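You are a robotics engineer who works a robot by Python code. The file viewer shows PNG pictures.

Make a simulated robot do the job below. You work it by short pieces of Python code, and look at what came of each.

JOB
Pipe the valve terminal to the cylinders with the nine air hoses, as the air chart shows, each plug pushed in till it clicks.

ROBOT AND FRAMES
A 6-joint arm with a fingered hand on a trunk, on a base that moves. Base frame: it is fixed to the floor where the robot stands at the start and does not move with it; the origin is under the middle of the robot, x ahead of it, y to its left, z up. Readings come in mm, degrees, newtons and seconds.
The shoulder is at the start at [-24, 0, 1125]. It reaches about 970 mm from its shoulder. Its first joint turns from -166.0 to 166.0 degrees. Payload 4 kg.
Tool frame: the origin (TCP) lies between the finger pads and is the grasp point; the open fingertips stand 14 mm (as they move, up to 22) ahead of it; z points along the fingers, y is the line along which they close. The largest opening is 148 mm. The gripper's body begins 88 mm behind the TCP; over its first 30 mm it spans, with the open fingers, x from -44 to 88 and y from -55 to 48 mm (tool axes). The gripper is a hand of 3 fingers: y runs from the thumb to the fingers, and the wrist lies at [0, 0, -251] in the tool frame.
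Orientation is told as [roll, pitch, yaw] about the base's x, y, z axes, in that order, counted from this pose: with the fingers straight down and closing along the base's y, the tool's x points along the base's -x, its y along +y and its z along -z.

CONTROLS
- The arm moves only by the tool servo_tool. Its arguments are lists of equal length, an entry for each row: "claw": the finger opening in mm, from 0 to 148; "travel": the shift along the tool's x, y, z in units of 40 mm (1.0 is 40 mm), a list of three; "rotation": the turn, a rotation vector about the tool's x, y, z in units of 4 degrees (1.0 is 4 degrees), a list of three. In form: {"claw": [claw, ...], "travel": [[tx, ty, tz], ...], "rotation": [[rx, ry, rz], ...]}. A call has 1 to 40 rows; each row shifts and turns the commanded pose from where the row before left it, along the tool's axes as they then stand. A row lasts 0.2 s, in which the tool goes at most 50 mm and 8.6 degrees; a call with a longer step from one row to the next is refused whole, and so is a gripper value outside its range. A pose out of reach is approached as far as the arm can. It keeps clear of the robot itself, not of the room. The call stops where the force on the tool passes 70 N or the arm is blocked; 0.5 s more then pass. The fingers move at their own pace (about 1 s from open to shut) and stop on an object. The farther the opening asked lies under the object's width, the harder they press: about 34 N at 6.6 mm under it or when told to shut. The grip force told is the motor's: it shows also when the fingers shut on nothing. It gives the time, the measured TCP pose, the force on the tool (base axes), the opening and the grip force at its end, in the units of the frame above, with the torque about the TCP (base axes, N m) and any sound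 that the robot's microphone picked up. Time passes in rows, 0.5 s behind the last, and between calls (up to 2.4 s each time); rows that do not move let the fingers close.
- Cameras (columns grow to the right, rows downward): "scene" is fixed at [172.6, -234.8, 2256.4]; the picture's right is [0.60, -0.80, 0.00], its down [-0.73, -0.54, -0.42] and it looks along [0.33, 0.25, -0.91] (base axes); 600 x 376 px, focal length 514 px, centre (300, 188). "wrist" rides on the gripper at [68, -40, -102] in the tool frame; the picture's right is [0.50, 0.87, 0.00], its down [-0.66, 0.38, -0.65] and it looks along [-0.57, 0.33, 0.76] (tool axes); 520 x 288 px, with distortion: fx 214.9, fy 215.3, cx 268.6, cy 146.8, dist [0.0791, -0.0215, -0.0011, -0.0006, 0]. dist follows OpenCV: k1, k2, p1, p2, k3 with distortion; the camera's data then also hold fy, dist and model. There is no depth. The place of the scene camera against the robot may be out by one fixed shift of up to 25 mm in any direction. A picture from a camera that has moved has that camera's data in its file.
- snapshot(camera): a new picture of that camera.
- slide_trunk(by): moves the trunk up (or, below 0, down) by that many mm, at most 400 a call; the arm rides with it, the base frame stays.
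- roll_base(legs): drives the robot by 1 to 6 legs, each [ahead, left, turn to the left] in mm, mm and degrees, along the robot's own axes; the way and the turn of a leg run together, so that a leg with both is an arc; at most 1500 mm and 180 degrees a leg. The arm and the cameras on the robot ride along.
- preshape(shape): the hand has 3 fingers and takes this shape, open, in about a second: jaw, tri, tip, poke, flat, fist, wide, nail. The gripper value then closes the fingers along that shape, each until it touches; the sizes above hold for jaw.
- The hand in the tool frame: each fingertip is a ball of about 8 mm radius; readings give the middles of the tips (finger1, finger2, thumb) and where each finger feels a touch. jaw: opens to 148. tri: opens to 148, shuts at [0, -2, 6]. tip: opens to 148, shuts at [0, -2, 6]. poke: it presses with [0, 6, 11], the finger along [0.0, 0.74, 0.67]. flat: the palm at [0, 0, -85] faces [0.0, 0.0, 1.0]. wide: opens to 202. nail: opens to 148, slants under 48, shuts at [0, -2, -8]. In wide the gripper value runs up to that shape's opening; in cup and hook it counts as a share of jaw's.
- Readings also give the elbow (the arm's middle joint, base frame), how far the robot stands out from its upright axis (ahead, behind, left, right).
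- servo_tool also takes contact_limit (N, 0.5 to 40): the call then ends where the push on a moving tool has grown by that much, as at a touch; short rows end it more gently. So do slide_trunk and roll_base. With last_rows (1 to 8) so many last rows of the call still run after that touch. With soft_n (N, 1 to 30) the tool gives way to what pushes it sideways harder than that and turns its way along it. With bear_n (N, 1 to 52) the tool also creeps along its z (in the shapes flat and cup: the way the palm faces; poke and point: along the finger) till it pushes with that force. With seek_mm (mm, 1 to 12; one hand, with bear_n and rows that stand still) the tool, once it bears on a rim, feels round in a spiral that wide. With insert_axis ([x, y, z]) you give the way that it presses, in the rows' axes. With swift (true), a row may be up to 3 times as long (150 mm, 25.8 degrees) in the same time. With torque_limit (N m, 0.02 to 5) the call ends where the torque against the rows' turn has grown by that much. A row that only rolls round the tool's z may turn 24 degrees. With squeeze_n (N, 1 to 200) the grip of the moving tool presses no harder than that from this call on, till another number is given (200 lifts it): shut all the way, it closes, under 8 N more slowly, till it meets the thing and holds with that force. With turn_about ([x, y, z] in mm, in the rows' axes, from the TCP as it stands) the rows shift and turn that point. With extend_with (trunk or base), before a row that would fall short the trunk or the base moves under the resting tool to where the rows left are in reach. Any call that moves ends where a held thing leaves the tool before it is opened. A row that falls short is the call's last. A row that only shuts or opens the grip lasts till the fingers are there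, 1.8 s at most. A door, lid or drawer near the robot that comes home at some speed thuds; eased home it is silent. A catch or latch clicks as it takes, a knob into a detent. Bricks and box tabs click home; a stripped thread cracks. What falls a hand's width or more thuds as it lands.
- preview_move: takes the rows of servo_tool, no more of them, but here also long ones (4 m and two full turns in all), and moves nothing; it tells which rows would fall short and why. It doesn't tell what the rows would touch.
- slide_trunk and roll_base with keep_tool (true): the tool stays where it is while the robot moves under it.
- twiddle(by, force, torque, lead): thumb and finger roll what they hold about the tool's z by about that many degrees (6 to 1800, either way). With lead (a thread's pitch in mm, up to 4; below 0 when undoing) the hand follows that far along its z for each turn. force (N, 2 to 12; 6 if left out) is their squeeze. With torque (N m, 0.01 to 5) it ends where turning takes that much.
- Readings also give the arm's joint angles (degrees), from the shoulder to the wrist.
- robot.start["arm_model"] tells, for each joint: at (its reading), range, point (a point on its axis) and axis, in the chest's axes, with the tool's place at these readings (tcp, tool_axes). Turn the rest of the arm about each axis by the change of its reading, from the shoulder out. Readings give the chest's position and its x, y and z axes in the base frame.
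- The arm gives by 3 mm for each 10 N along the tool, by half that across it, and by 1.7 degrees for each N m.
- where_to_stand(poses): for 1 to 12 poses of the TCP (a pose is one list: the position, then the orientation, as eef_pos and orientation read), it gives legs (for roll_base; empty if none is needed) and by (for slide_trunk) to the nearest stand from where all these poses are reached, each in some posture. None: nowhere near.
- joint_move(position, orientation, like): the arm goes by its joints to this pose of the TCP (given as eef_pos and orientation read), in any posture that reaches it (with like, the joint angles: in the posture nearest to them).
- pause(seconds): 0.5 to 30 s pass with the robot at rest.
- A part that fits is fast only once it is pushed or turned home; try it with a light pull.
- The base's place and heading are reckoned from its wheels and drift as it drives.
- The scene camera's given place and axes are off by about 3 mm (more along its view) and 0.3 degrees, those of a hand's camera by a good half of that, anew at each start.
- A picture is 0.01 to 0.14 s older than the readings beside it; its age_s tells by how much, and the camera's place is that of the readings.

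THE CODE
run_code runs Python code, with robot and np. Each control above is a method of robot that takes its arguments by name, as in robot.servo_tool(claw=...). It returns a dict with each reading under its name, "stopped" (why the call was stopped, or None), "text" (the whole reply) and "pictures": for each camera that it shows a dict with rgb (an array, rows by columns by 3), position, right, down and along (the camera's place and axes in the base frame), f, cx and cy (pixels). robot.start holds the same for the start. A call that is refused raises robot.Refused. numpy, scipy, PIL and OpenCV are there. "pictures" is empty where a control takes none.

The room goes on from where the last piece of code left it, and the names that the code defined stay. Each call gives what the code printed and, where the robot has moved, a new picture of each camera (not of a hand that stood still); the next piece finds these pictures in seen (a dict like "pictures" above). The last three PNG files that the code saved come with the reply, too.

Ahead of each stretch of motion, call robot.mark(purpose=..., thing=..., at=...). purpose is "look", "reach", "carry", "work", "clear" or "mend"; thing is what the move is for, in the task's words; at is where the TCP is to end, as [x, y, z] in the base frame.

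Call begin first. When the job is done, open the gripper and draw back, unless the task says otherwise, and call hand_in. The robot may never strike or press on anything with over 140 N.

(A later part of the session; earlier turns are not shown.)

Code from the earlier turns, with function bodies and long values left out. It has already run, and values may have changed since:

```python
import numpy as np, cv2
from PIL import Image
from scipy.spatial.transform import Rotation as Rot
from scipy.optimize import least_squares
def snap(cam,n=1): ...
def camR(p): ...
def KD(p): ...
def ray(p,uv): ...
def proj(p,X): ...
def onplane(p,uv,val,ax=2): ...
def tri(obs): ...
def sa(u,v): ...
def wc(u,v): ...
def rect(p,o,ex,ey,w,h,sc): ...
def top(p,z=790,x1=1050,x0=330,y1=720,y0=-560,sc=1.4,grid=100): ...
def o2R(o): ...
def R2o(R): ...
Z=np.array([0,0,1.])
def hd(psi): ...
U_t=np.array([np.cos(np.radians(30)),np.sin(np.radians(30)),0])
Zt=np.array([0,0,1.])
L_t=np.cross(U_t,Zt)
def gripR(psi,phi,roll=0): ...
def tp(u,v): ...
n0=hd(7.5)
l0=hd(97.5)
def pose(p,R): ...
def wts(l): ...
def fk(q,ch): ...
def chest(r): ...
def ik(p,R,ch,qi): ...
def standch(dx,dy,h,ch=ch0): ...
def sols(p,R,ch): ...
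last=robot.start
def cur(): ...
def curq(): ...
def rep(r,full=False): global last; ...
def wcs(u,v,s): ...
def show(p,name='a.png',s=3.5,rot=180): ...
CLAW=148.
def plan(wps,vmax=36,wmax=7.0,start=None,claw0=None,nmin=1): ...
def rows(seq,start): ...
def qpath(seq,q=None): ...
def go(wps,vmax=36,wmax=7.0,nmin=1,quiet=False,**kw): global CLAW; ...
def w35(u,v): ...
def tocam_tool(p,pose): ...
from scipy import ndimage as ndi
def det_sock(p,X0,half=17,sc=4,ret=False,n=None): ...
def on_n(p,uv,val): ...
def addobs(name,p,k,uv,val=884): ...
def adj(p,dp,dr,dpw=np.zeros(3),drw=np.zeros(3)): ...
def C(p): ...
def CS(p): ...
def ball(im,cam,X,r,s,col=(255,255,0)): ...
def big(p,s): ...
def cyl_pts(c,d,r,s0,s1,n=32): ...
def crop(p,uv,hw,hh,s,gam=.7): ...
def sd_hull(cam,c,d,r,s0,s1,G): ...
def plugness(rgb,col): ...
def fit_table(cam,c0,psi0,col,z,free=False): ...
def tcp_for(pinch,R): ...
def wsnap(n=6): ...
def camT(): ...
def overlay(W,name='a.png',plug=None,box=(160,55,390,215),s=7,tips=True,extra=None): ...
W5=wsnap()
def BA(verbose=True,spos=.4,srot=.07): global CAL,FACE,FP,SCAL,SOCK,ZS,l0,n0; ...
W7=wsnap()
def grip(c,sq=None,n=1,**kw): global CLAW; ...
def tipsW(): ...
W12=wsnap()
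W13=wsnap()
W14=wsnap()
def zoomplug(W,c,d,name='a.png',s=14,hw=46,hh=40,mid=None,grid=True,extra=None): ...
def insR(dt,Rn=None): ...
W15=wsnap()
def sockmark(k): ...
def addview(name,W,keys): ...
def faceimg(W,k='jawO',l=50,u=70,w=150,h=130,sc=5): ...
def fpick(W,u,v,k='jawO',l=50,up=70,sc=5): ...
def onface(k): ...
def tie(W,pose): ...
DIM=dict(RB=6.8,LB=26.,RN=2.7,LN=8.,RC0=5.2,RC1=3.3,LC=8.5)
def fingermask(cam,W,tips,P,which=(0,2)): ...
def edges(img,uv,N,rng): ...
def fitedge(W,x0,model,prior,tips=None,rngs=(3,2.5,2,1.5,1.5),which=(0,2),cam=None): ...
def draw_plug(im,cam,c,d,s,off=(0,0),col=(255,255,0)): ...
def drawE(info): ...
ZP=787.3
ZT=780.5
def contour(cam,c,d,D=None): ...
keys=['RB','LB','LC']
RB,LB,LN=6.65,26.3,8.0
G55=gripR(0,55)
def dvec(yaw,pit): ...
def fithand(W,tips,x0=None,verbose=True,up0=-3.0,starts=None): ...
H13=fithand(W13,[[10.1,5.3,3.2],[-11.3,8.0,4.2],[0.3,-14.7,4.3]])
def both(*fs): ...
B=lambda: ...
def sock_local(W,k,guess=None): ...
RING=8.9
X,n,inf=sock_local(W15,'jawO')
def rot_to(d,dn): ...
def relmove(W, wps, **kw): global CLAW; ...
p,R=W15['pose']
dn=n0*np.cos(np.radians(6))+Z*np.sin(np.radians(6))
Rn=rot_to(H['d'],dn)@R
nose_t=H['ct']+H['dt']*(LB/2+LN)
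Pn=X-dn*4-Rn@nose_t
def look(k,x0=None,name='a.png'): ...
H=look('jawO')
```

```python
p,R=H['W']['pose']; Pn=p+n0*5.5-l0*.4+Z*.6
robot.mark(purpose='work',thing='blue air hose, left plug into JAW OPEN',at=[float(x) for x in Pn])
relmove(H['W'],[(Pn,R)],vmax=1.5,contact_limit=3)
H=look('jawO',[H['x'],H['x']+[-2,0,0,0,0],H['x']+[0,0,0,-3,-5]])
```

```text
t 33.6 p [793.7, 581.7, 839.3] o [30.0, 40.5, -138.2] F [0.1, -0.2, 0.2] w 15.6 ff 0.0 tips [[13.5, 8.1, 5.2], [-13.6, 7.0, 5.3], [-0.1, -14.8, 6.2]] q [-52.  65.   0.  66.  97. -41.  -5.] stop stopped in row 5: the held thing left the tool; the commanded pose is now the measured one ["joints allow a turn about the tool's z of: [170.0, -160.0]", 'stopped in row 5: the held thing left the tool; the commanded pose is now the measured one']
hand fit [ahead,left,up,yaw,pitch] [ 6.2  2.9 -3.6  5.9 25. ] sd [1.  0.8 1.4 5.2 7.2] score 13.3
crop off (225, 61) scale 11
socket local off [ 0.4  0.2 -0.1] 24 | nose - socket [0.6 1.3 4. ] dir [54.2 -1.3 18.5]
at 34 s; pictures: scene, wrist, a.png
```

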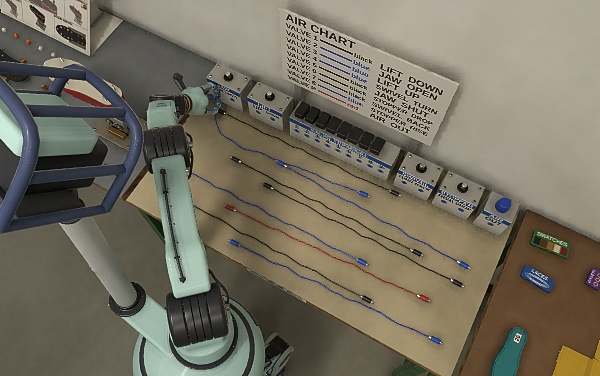

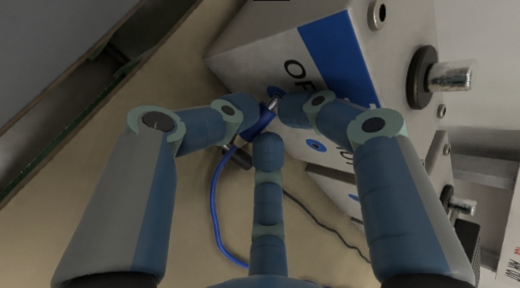

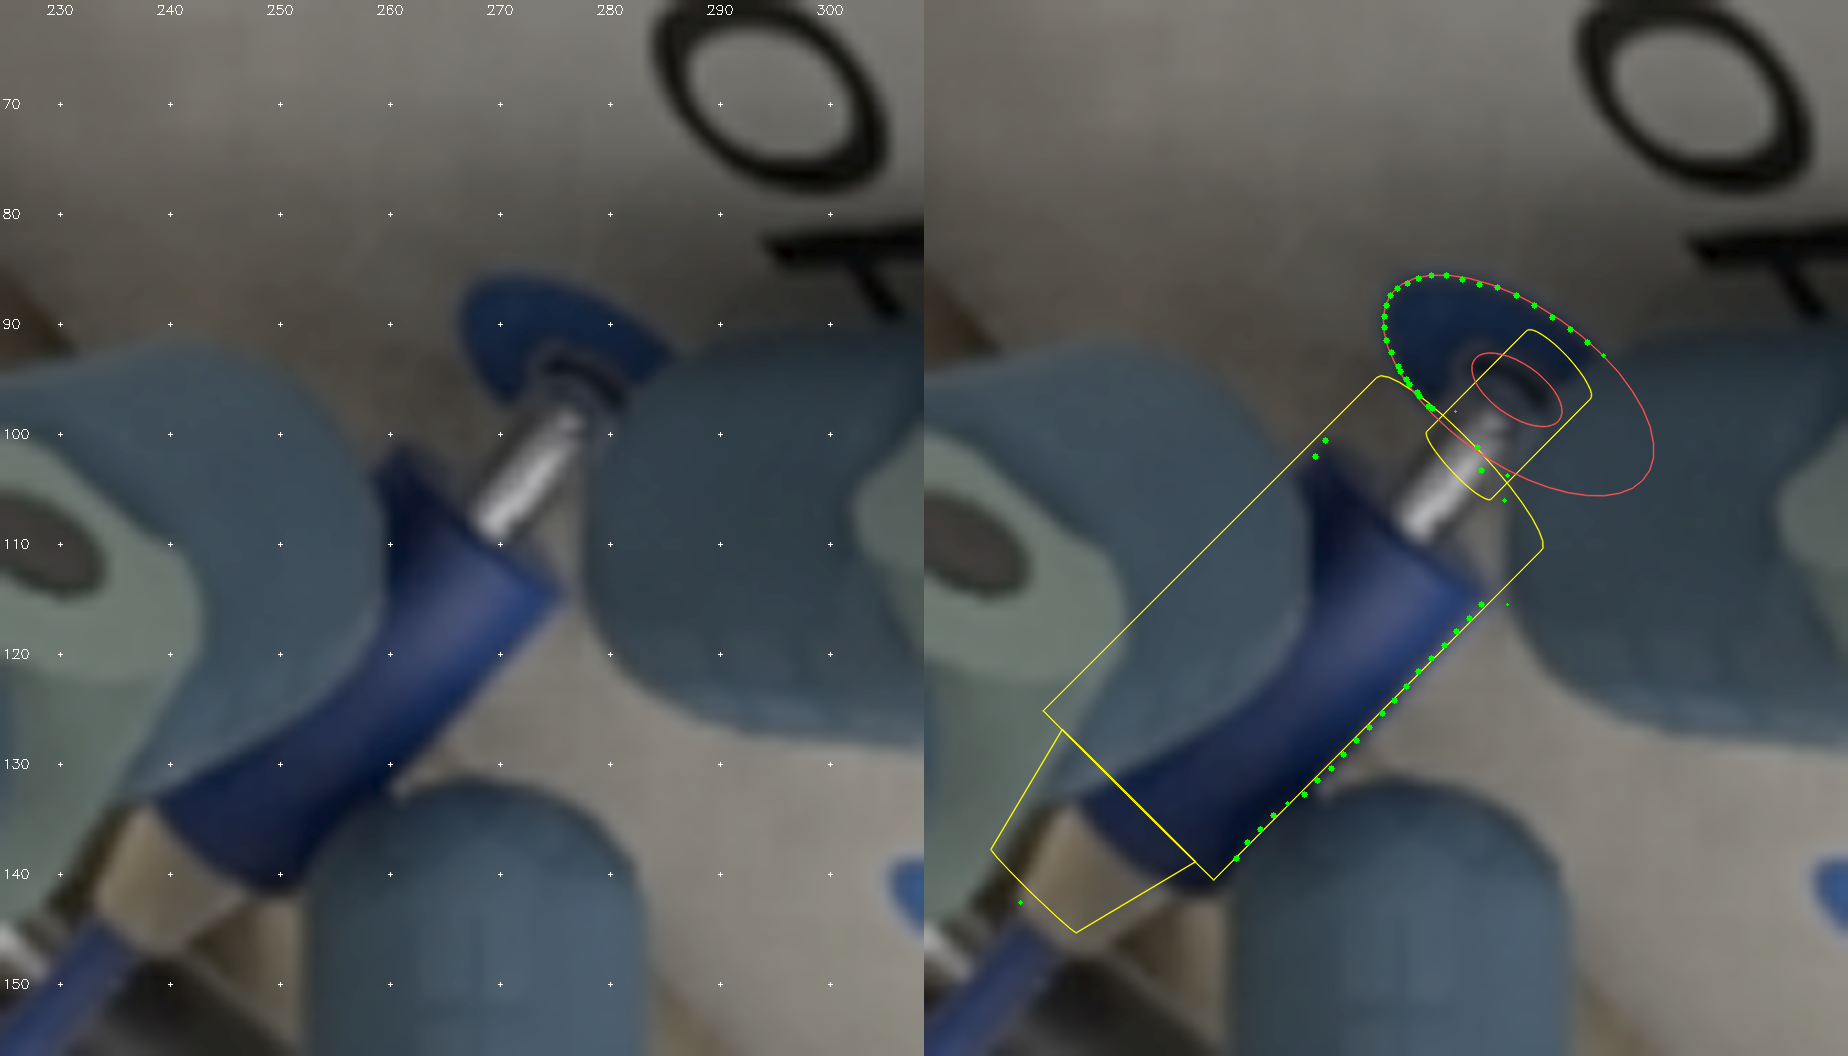

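```python
W16=H['W']; X16=H['X']; cam=C(W16)
def contour2(cam,c,d,D=None):
    D=D or DIM; RB,LB,R0c,LC=[D[k] for k in ('RB','LB','RC0','LC')]
    v=cam['position']-c; back=(cam['position']-(c-d*LB/2))@d<0; v=v-d*(v@d); dist=np.linalg.norm(v); e=v/dist; b=np.cross(d,e)
    P=[];T=[];L=[]
    for sg in (1,-1):
        for t in np.linspace(.08,.92,22):
            a=RB/dist; rad=e*a+sg*b*np.sqrt(1-a*a); P.append(c+d*LB*(t-.5)+rad*RB); T.append(d); L.append(0)
    def arc(r,s,n,lab,amax=66):
        for a in np.radians(np.linspace(-amax,amax,n)):
            P.append(c+d*s+r*(e*np.cos(a)+b*np.sin(a))); T.append(-e*np.sin(a)+b*np.cos(a)); L.append(lab)
    arc(RB,LB/2,15,1); arc(R0c if back else RB,-LB/2,15,2,62 if back else 50); arc(2. if back else 3.3,-LB/2-LC,3,6,35)
    P=np.array(P);T=np.array(T)
    uv=proj(cam,P); t2=proj(cam,P+T*.2)-uv; t2/=np.linalg.norm(t2,axis=1)[:,None]+1e-9
    return uv,np.stack([t2[:,1],-t2[:,0]],1),np.array(L),P
contour=contour2
def model(x):
    d=B()@dvec(x[3],x[4]); return X16+B()@x[:3]-d*(LB/2+LN),d,DIM
for st in ([0,0,0,10,30],[-1,0,0,15,35],[-1,0,-1,20,40]):
    x,sd,info=fitedge(W16,st,model,lambda x:x[:3]/np.array([3,2,2]),last['fingertips'],which=(0,1,2)); print(x,sd,(info[1]/(1+(info[2]/1.5)**2)).sum())
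c,d,_=model(x)
zoomplug(W16,c,d,s=14,hw=33,hh=40,extra=drawE(info))
show(W16,'b.png',rot=0)
S=snap('scene',6); Image.fromarray(top(CS(S),z=810,x1=880,x0=660,y1=700,y0=400,sc=5,grid=50)).save('c.png')
```

```text
[-1.2 -0.1  0.1 14.8 35.5] [0.6 1.  1.4 1.4 1.3] 34.29029374164699
[-1.2 -0.1  0.1 14.8 35.5] [0.6 1.  1.4 1.4 1.3] 34.29079929131969
[-1.2 -0.1  0.1 14.8 35.5] [0.6 1.  1.4 1.4 1.3] 34.28939530414291
crop off (223, 81) scale 14
at 34 s; pictures: a.png, b.png, c.png
```

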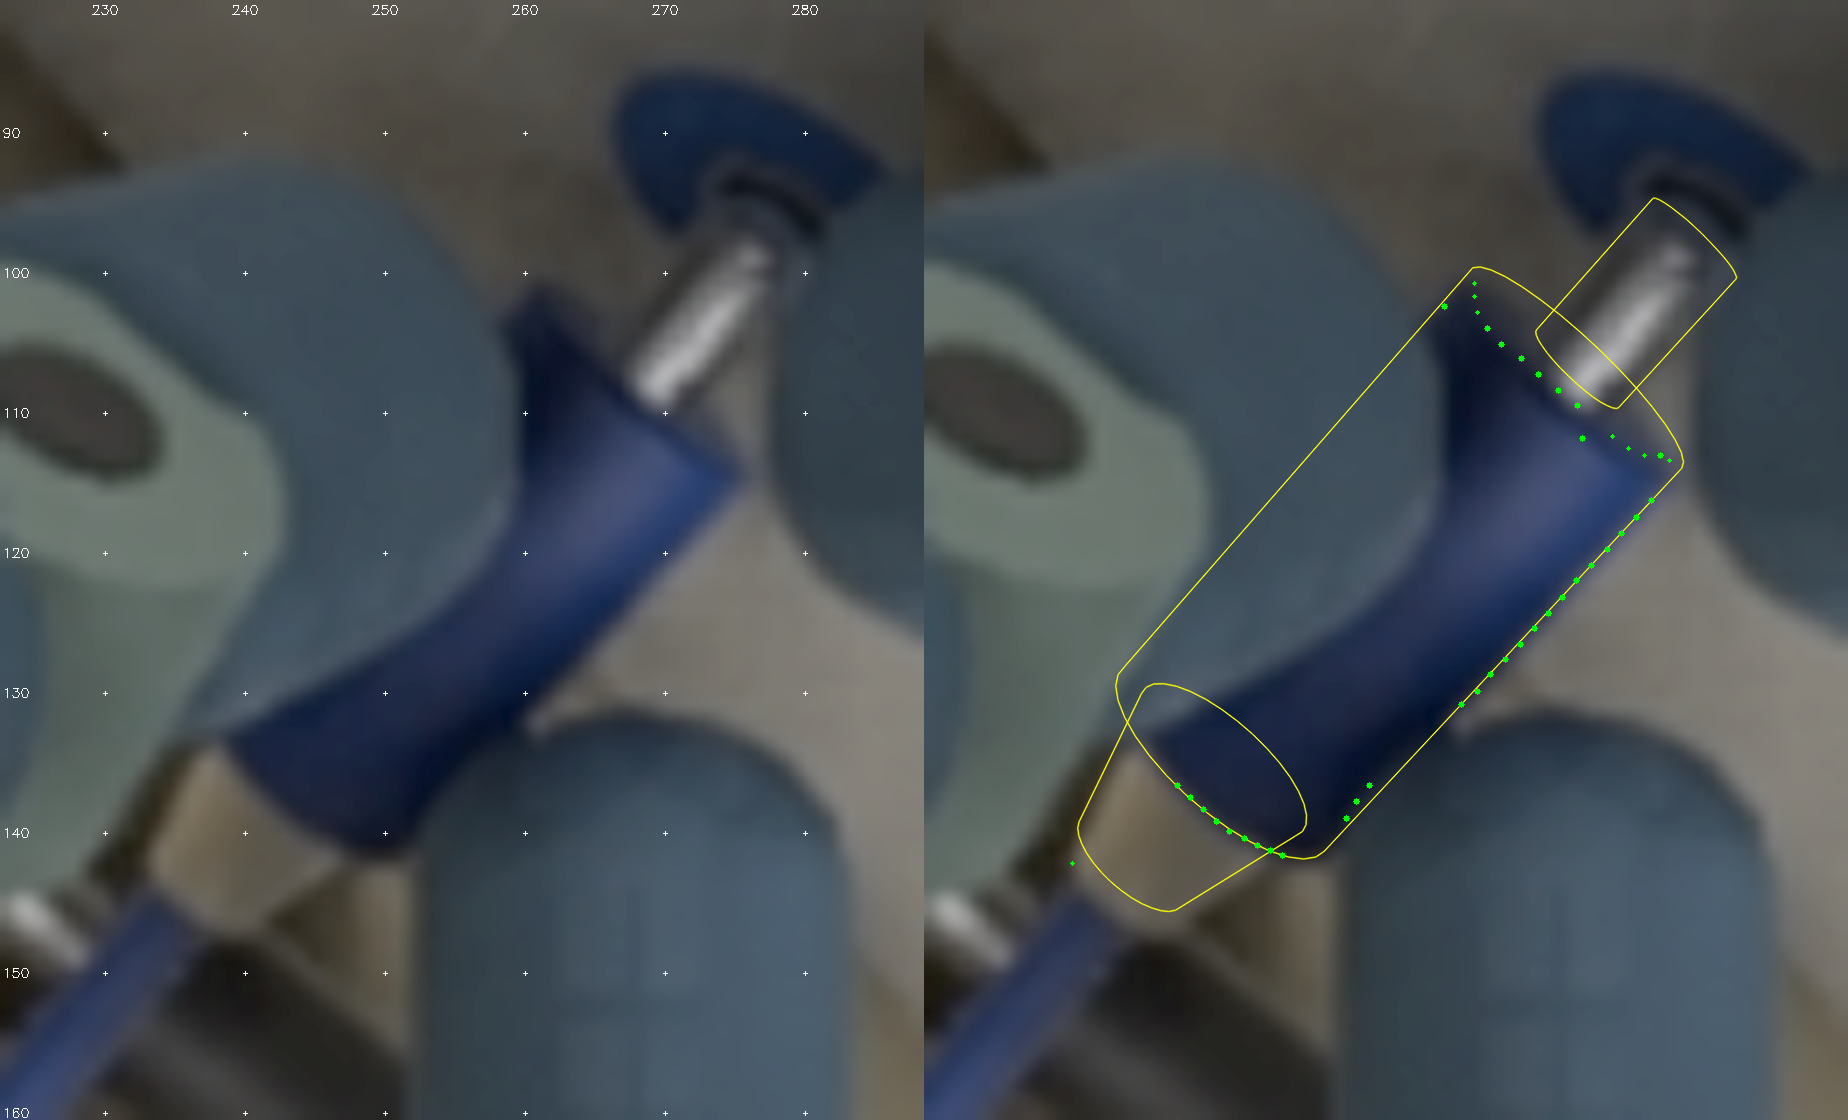

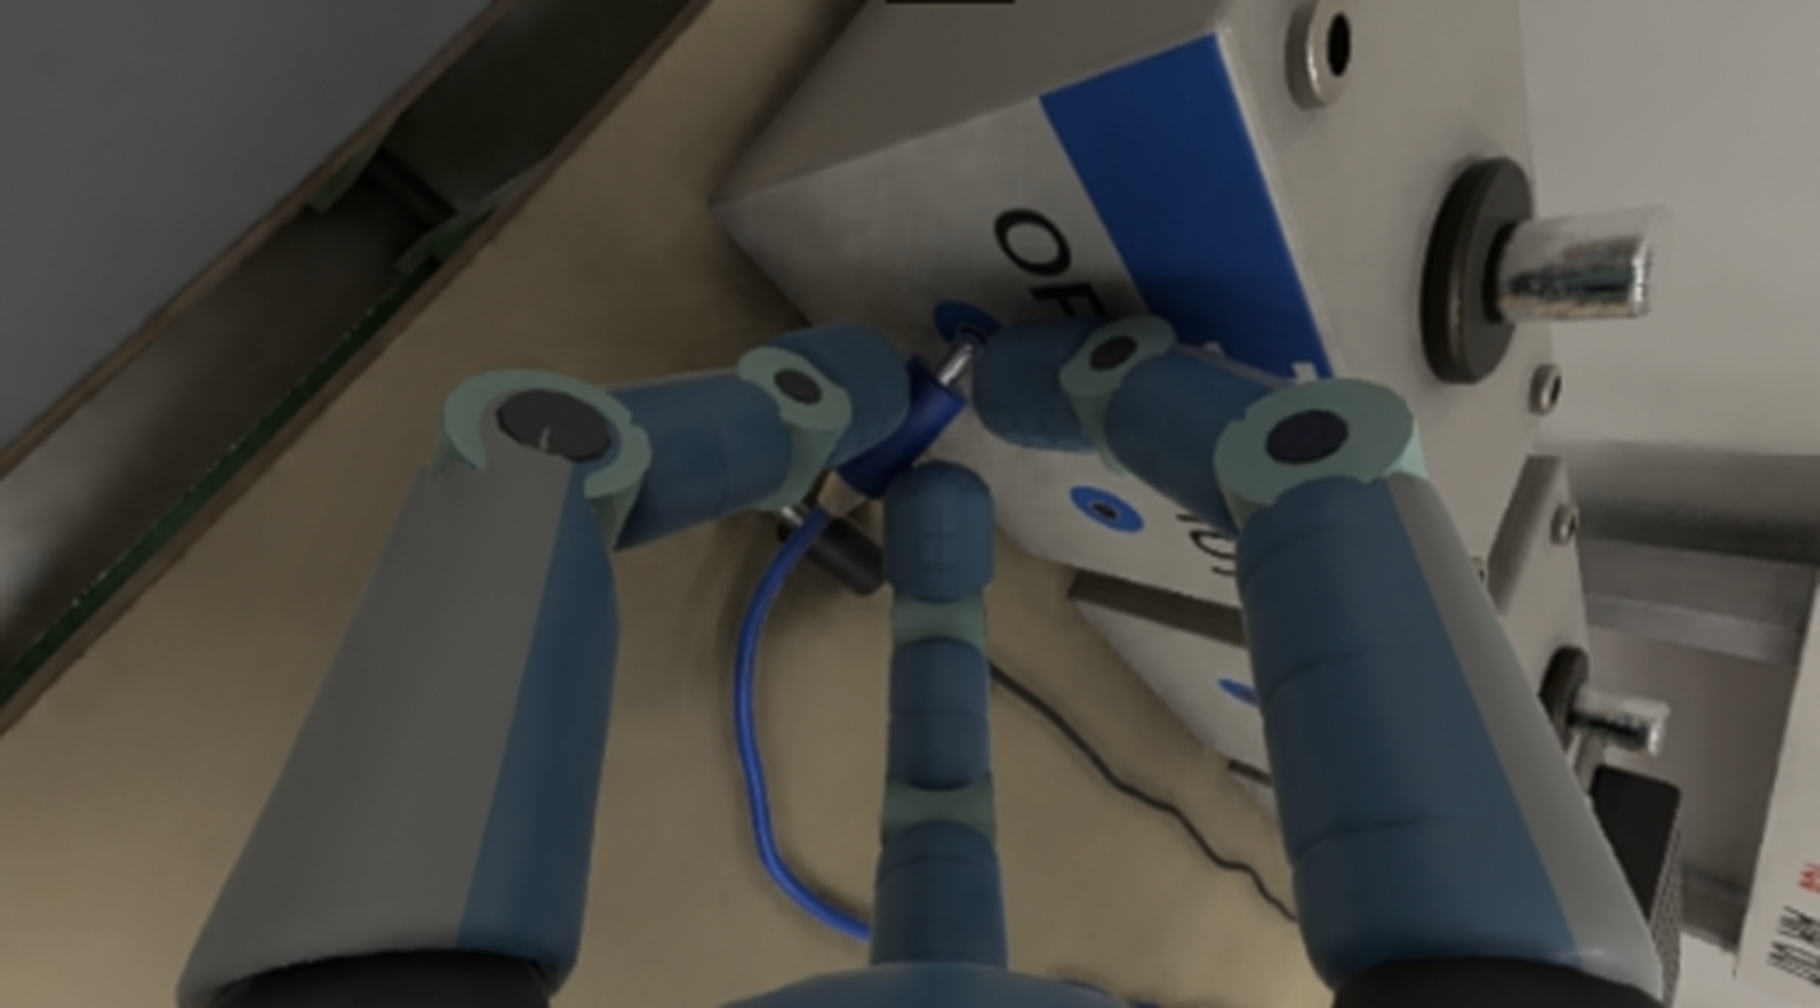

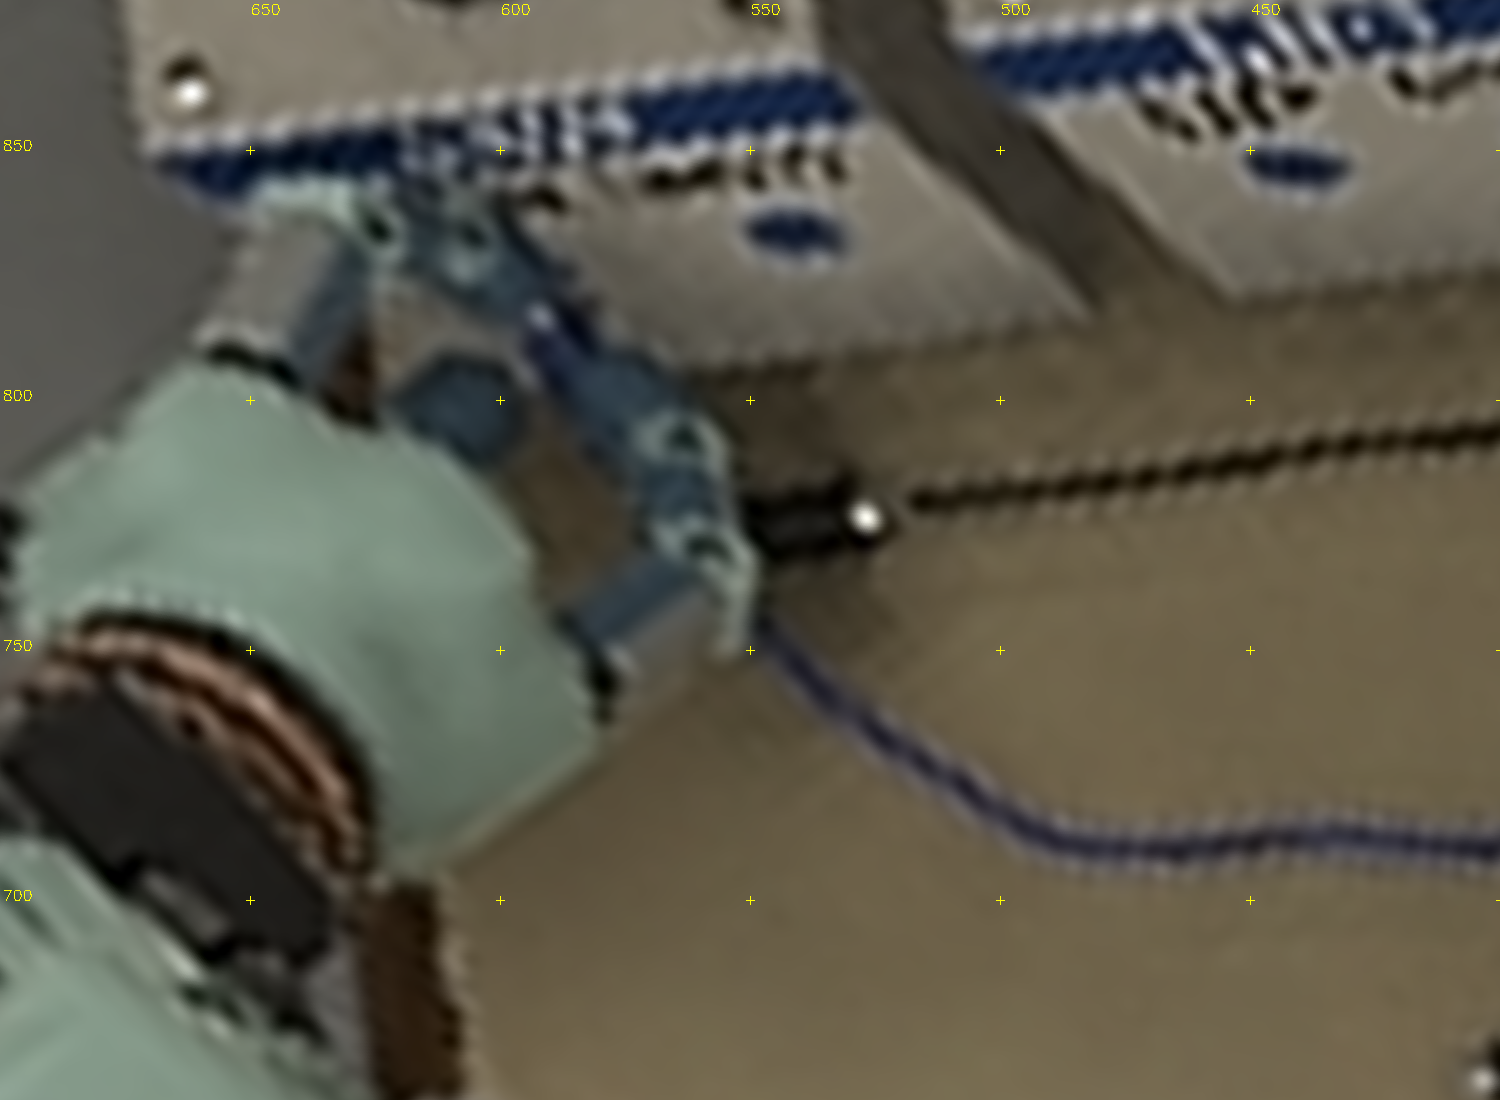

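```python
ct_=camT()
for r_,k,dp in [(82,w35(261,378),w35(323,174)),(28,w35(401,394),w35(688,338)),(22,(141.5,117.5),(215.8,104.7)),(15.4,w35(553,424),w35(796,385))]:
    print(r_,onplane(ct_,k,10.5,0),onplane(ct_,dp,9.5,0))
for uv in [w35(330,965),w35(300,990)]: print('base',onplane(ct_,uv,12,0))
S=CS(S); p,R=cur()
im,off=crop(S,proj(S,p-R@Zt*80),45,45,14,1)
for X,r in [([0,0,-88],48),([0,0,-136],48),([68,-40,-102],15),([0,0,-251],55)]:
    X=p+R@np.array(X,float); uv=(proj(S,X)+.5-off)*14; cv2.circle(im,(int(uv[0]),int(uv[1])),int(r*S['f']/np.linalg.norm(X-S['position'])*14),(255,255,0),1)
Image.fromarray(im).save('a.png')
```

```text
82 [ 10.5 -66.1 -49.2] [  9.5 -78.1 -18.3]
28 [ 10.5 -58.8 -45.3] [  9.5 -41.5 -16.6]
22 [ 10.5 -52.4 -43.1] [  9.5 -32.8 -16. ]
15.4 [ 10.5 -48.2 -41.7] [  9.5 -27.5 -15.7]
base [ 12.  -41.9 -86.5]
base [ 12.  -42.5 -87.7]
at 34 s; pictures: a.png
```

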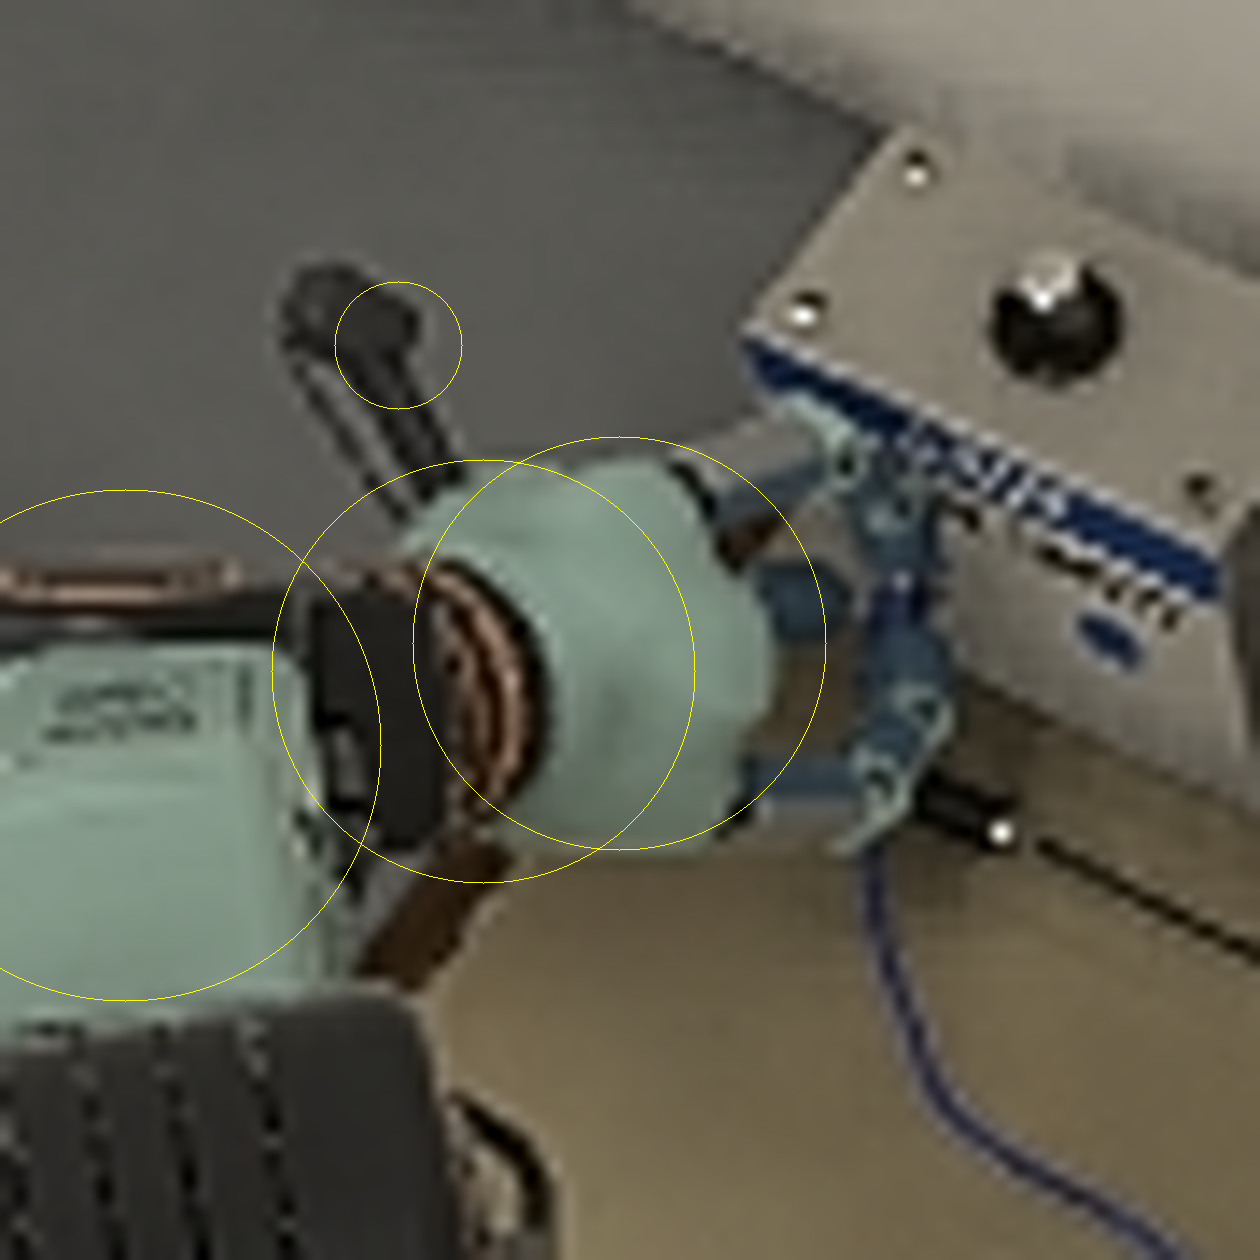

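```python
RAD=[U_t,np.array([-.8660254,.5,0]),np.array([0,-1.,0])]
def hand_spheres(claw):
    r=claw/2+8; kr=np.interp(r,[8,15.4,22,28,50,82],[43,48.2,52.4,57.5,64,66]); kz=np.interp(r,[8,28,82],[-41,-45,-49])
    dr=np.interp(r,[8,15.4,22,28,82],[21,27.5,33.5,40.5,79]); S=[];N=[]
    for i,u in enumerate(RAD):
        J=[(u*r+Zt*6,8.6),(u*(r+3)+Zt*1,9.6),(u*dr-Zt*16,10.5),(u*kr+Zt*kz,12),(u*33-Zt*88,13.5)]
        for j in range(4):
            for t in np.linspace(0,1,2 if j==0 else 5,endpoint=False):
                S.append(np.r_[J[j][0]*(1-t)+J[j+1][0]*t,J[j][1]*(1-t)+J[j+1][1]*t]); N.append(['f1','f2','th'][i]+str(j))
    for z in (-94,-110,-128):
        for a in np.radians(np.arange(0,360,20)): S.append([40*np.cos(a),40*np.sin(a),z,8]); N.append('palm')
    for z in (-160,-200): S.append([0,0,z,42]); N.append('flange')
    S.append([0,0,-251,62]); N.append('wrist')
    S.append([71,-41,-111,19]); N.append('cam'); S.append([55,-32,-122,12]); N.append('cam')
    return np.array(S,float),N
def boxes():
    L=lambda k:SOCK[k]@l0
    b=[(L(a)+37,L(c)-37,0,889.5) for a,c in [('jawO','jawS'),('liftU','liftD'),('swT','swB'),('stR','stD')]]
    b+=[(L('v1')+26,L('vP')-28,0,889.5),(L('v1')+17,L('v8')-17,6,922),(L('out')+42,L('out')-42,0,889.5),(L('out')+20,L('out')-20,20,925),(360,-200,88,1260)]
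    for a,c in [('jawO','jawS'),('liftU','liftD'),('swT','swB'),('stR','stD')]: m=(L(a)+L(c))/2; b.append((m+17,m-17,25,925))
    return b
def clear(p,R,claw,plugs=()):
    S,N=hand_spheres(claw); X=S[:,:3]@R.T+p; r=S[:,3]; out={}
    d=X[:,2]-ZT-r; i=d.argmin(); out['table']=(round(d[i],1),N[i])
    n=X@n0-FACE; l=X@l0; d=np.full(len(X),1e9)
    for l1,l2,nn,zt in boxes():
        q=np.stack([nn-n,np.maximum(l-l1,l2-l),X[:,2]-zt],1); d=np.minimum(d,np.linalg.norm(np.maximum(q,0),axis=1)+np.minimum(q.max(1),0)-r)
    i=d.argmin(); out['box']=(round(d[i],1),N[i])
    for j,(c,dd) in enumerate(plugs):
        best=np.full(len(X),1e9)
        for s0,s1,rr in [(-LB/2,LB/2,RB),(LB/2,LB/2+LN,2.6),(-LB/2-7.5,-LB/2,4.5)]:
            s=(X-c)@dd; rad=np.linalg.norm(X-c-s[:,None]*dd,axis=1); q=np.stack([rad-rr,np.maximum(s-s1,s0-s)],1)
            best=np.minimum(best,np.linalg.norm(np.maximum(q,0),axis=1)+np.minimum(q.max(1),0)-r)
        i=best.argmin(); out['p%d'%j]=(round(best[i],1),N[i])
    return out
def clearseq(seq,plugs=()):
    o=[clear(p,R,c,plugs) for p,R,c in seq]; return {k:min((float(x[k][0]),x[k][1],i) for i,x in enumerate(o)) for k in o[0]}
TH=np.degrees(np.arctan2(n0[1],n0[0]))
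vray=X16-cam['position']; vray/=np.linalg.norm(vray)
cP=c+vray*1.0; dP=d
G=cP-dP*6; Rt=gripR(TH+13,72); Pt=G+Z*1.0-Rt@(Zt*5)
p,R=W16['pose']
wps=[(p-n0*9+Z*1,R,24),(p-n0*12-Z*6-l0*3,gripR(TH+3,57),32),(Pt-n0*2+Z*2,gripR(TH+11,69),32),(Pt,Rt,32)]
seq,st=plan(wps,5,4,start=W16['pose'])
for s_ in seq: print(s_[0],round(s_[2]),{k:(float(v[0]),v[1]) for k,v in clear(*s_,plugs=[(cP,dP),(FP['1L'],hd(97.7))]).items()})
print(qpath(seq)[0][-1])
```

```text
[790.8 581.1 838.9] 17 {'table': (39.6, 'th0'), 'box': (2.7, 'f10'), 'p0': (3.8, 'f20'), 'p1': (26.9, 'f20')}
[786.3 580.6 839.3] 21 {'table': (39.3, 'th0'), 'box': (6.0, 'f10'), 'p0': (6.8, 'f20'), 'p1': (25.9, 'f20')}
[783.7 579.7 839.1] 25 {'table': (38.2, 'th0'), 'box': (7.5, 'f10'), 'p0': (8.3, 'f20'), 'p1': (24.7, 'f20')}
[782.7 578.7 837.5] 28 {'table': (36.1, 'f20'), 'box': (8.4, 'f10'), 'p0': (7.9, 'f20'), 'p1': (22.5, 'f20')}
[782.  577.7 835. ] 30 {'table': (33.1, 'f20'), 'box': (9.0, 'f10'), 'p0': (7.2, 'f20'), 'p1': (19.5, 'f20')}
[781.8 576.8 832.3] 32 {'table': (29.9, 'f20'), 'box': (9.4, 'f10'), 'p0': (6.7, 'f20'), 'p1': (16.3, 'f20')}
[782.8 576.  829. ] 32 {'table': (26.5, 'f20'), 'box': (9.5, 'f10'), 'p0': (5.3, 'f20'), 'p1': (13.0, 'f20')}
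[784.9 575.3 825.1] 32 {'table': (22.4, 'f21'), 'box': (8.5, 'f10'), 'p0': (4.3, 'f20'), 'p1': (8.9, 'f21')}
[787.4 574.8 821.3] 32 {'table': (18.4, 'f21'), 'box': (7.1, 'f10'), 'p0': (3.4, 'f10'), 'p1': (5.4, 'f21')}
[789.8 574.5 818.1] 32 {'table': (15.0, 'f21'), 'box': (5.8, 'f10'), 'p0': (0.7, 'f10'), 'p1': (2.1, 'f21')}
[791.3 574.7 816.6] 32 {'table': (12.8, 'f23'), 'box': (5.2, 'f10'), 'p0': (-0.4, 'f10'), 'p1': (0.1, 'f21')}
[791.9 574.8 816. ] 32 {'table': (11.5, 'th3'), 'box': (5.0, 'f10'), 'p0': (-0.9, 'f10'), 'p1': (-0.6, 'f21')}
[-48.   68.7  83.   34.4 -54.7  41.4]
at 34 s; pictures: none, as the robot has not moved
```

```python
Pt=Pt-n0*1.5+Z*.6
wps=[(p-n0*9+Z*1,R,24),(p-n0*12-Z*6-l0*3,gripR(TH+3,57),32),(Pt-n0*2+Z*2,gripR(TH+11,69),32),(Pt,Rt,32)]
robot.mark(purpose='mend',thing='blue air hose, left plug',at=[float(x) for x in Pt])
relmove(W16,wps,vmax=5,wmax=4)
W17=wsnap(); X17,n,inf=sock_local(W17,'jawO'); print((X17-SOCK['jawO'])@B(),n)
def model(x):
    d=B()@dvec(x[3],x[4]); return X17+B()@x[:3]-d*(LB/2+LN),d,DIM
x,sd,info=fitedge(W17,[-.7,-.6,-.6,15,35],model,lambda x:(x[:3]-[-.7,-.6,-.6])/np.array([1,2,2]),last['fingertips'],which=(0,1,2)); print(x,sd)
c,d,_=model(x); SOCK['_']=X17
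zoomplug(W17,c,d,s=11,hw=42,hh=48,extra=both(drawE(info),sockmark('_'))); del SOCK['_']
```

```text
t 36.2 p [788.8, 573.7, 816.2] o [57.1, 55.5, -97.6] F [-0.9, -0.1, 0.4] w 30.8 ff 0.1 tips [[21.4, 11.7, 6.2], [-20.4, 11.8, 6.0], [0.0, -24.4, 6.6]] q [-48.  68.   0.  84.  34. -55.  42.] stop None ['touch: [-, [-37.7, 13.8, -4.5], -]', "joints allow a turn about the tool's z of: [130.0, -210.0]"]
[-0.2 -0.  -0.1] 21
[-1.4  0.3  0.6 21.2 39. ] [0.4 0.2 0.4 1.4 1.5]
crop off (234, 67) scale 11
at 36 s; pictures: scene, wrist, a.png
```

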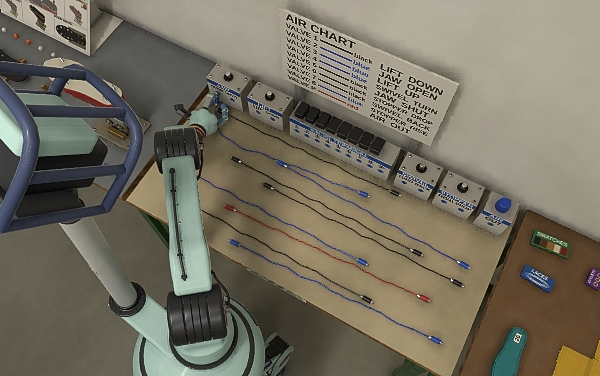

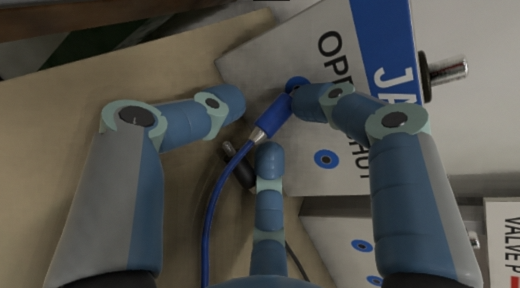

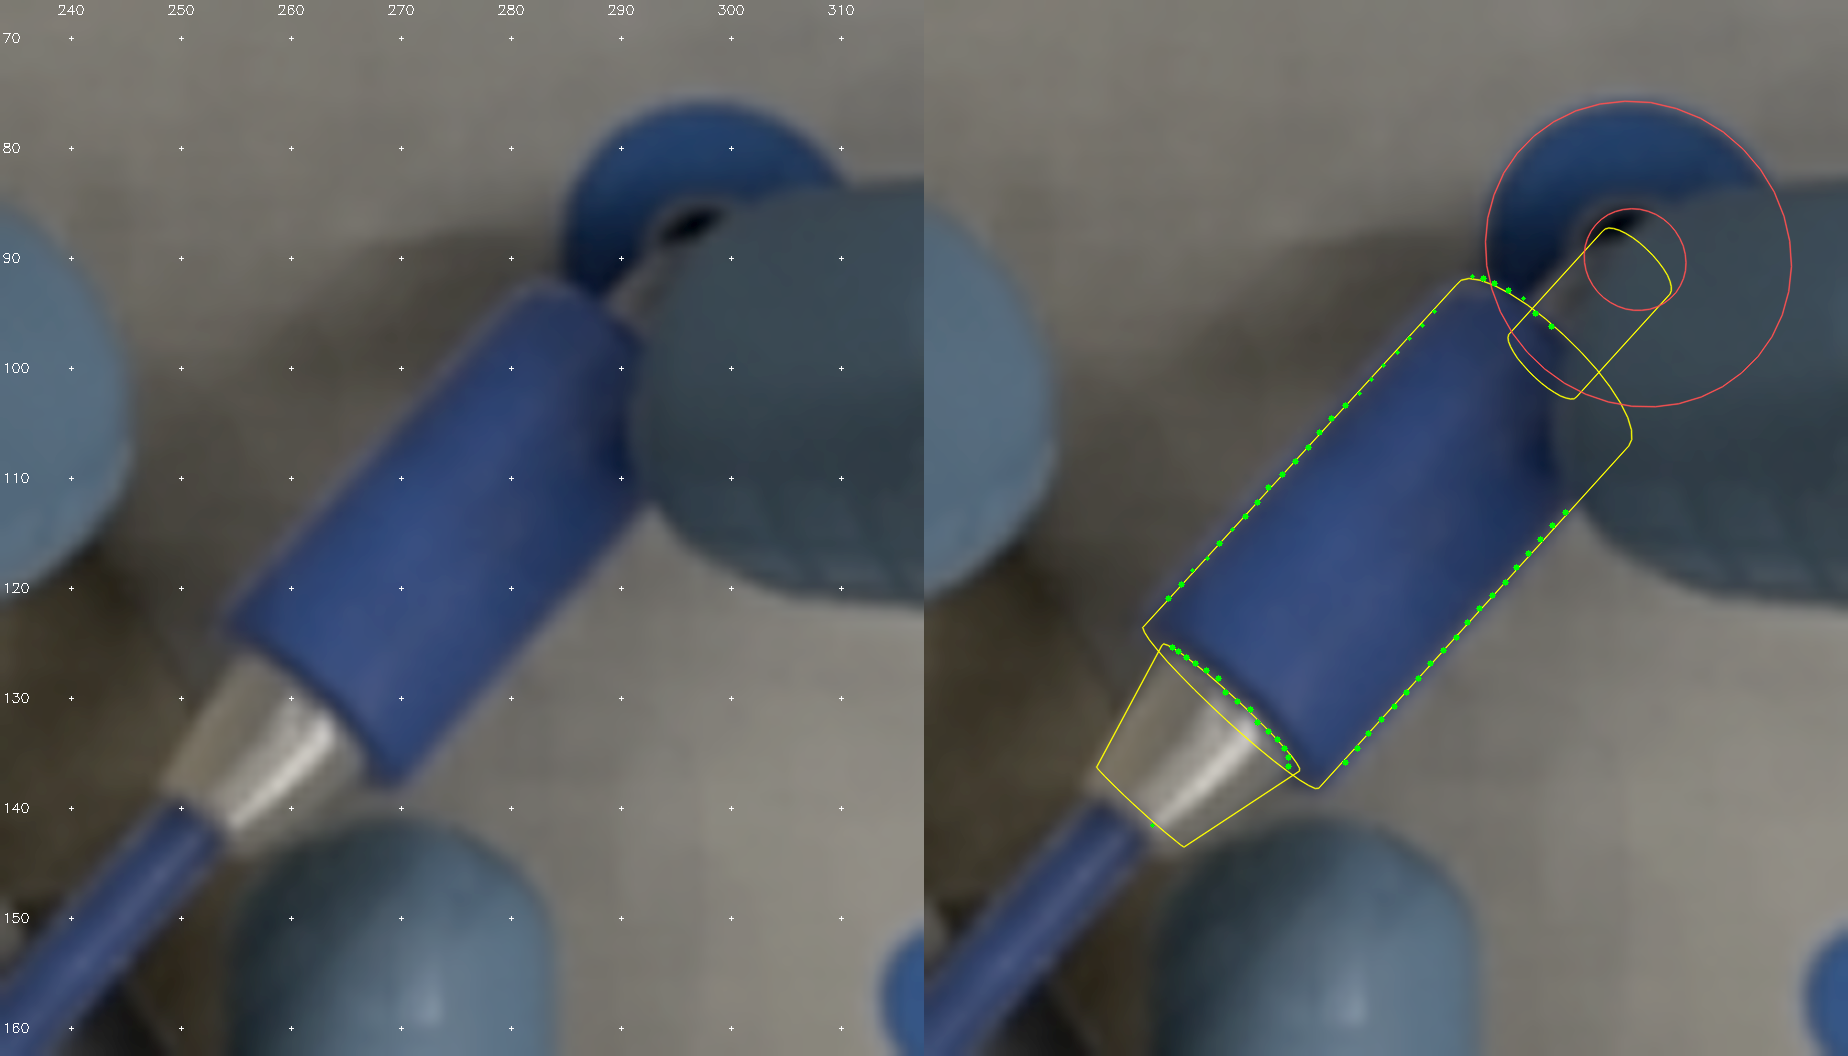

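```python
def jointfit(items,x0,model,prior,rngs=(2,1.5,1.5)):
    x=np.array(x0,float)
    for rng in rngs:
        dat=[]
        for j,(W,tips) in enumerate(items):
            cam=C(W); c,d,D=model(x,j); uv,N,L,P=contour(cam,c,d,D); E,w=edges(W['rgb'],uv,N,rng); w=w*fingermask(cam,W,tips,P,(0,1,2)); dat.append((cam,E,N,w))
        def f(x): return np.concatenate([((contour(cam,*model(x,j))[0]-E)*N).sum(1)*w/.35 for j,(cam,E,N,w) in enumerate(dat)]+[prior(x)])
        s=least_squares(f,x,loss='cauchy',f_scale=1.5); x=s.x
    return x,np.sqrt(np.diag(np.linalg.pinv(s.jac.T@s.jac)))
def m2(x,j):
    d=B()@dvec(x[3],x[4]); D={**DIM,'LB':x[5],'RB':x[6]}; return [X16,X17][j]+B()@x[:3]-d*(x[5]/2+LN),d,D
x,sd=jointfit([(W16,[[13.5,8.1,5.2],[-13.6,7,5.3],[-.1,-14.8,6.2]]),(W17,last['fingertips'])],[-1.2,0,0,18,37,26.3,6.65],m2,lambda x:np.array([(x[5]-26.3)/1]))
with np.printoptions(precision=2): print(x,sd)
c,d,_=m2(x,1); p,R=W17['pose']; ct=R.T@(c-p); dt=R.T@d; s_=(5.5-ct[2])/dt[2]; q=ct+dt*s_
print('cross at s',s_,'U',q@U_t,'L',q@L_t,'dir U,L',dt@U_t,dt@L_t)
```

```text
[-1.06  0.14 -0.13 18.83 35.42 26.67  6.55] [0.15 0.16 0.24 0.54 0.54 0.09 0.04]
cross at s -10.070162670329378 U -3.6483370650880422 L -1.5287658335449117 dir U,L 0.8008409771196104 0.08299630554366738
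at 36 s; pictures: none, as the robot has not moved
```

```python
p,R=W17['pose']; Pn=p+R@(Zt*2.8-L_t*1.2+U_t*1.5)
robot.mark(purpose='mend',thing='blue air hose, left plug',at=[float(x) for x in Pn])
relmove(W17,[(Pn,R,28)],vmax=3,nmin=2)
grip(6,8)
W18=wsnap()
H=fithand(W18,last['fingertips'],up0=3,starts=[[10,0,3,0,a] for a in (-10,0,10,20)]+[[8,0,4,5,a] for a in (-20,-10,0,10)])
zoomplug(W18,H['c'],H['d'],s=11,hw=42,hh=48,extra=both(drawE(H['info']),sockmark('jawO')))
```

```text
t 37.3 p [793.7, 574.8, 817.4] o [57.2, 55.5, -97.4] F [-1.7, 0.1, 0.5] w 27.9 ff 0.1 tips [[18.7, 10.6, 6.1], [-17.8, 12.0, 6.7], [0.3, -21.5, 5.7]] q [-48.  68.   0.  83.  34. -55.  42.] stop None ['touch: [[14.9, 8.1, 10.9], -, -]', "joints allow a turn about the tool's z of: [130.0, -210.0]"]
t 38.2 p [793.4, 574.9, 817.3] o [57.2, 55.5, -97.4] F [0.3, -0.1, -0.4] w 18.8 ff 5.4 tips [[10.7, 7.0, 3.5], [-11.7, 7.5, 3.8], [0.8, -14.9, 5.1]] q [-48.  68.   0.  83.  34. -55.  42.] stop None ['mean force: [-0.29, -0.32, 1.55]', 'touch: [[9.1, 7.1, 13.0], [-8.4, 1.3, 6.0], [-3.2, -10.0, 5.6]]', "joints allow a turn about the tool's z of: [130.0, -210.0]"]
hand fit [ahead,left,up,yaw,pitch] [ 11.1  -0.    3.3  -4.1 -16.8] sd [1.1 0.6 0.8 1.9 1.3] score 9.9
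crop off (226, 69) scale 11
at 38 s; pictures: scene, wrist, a.png
```

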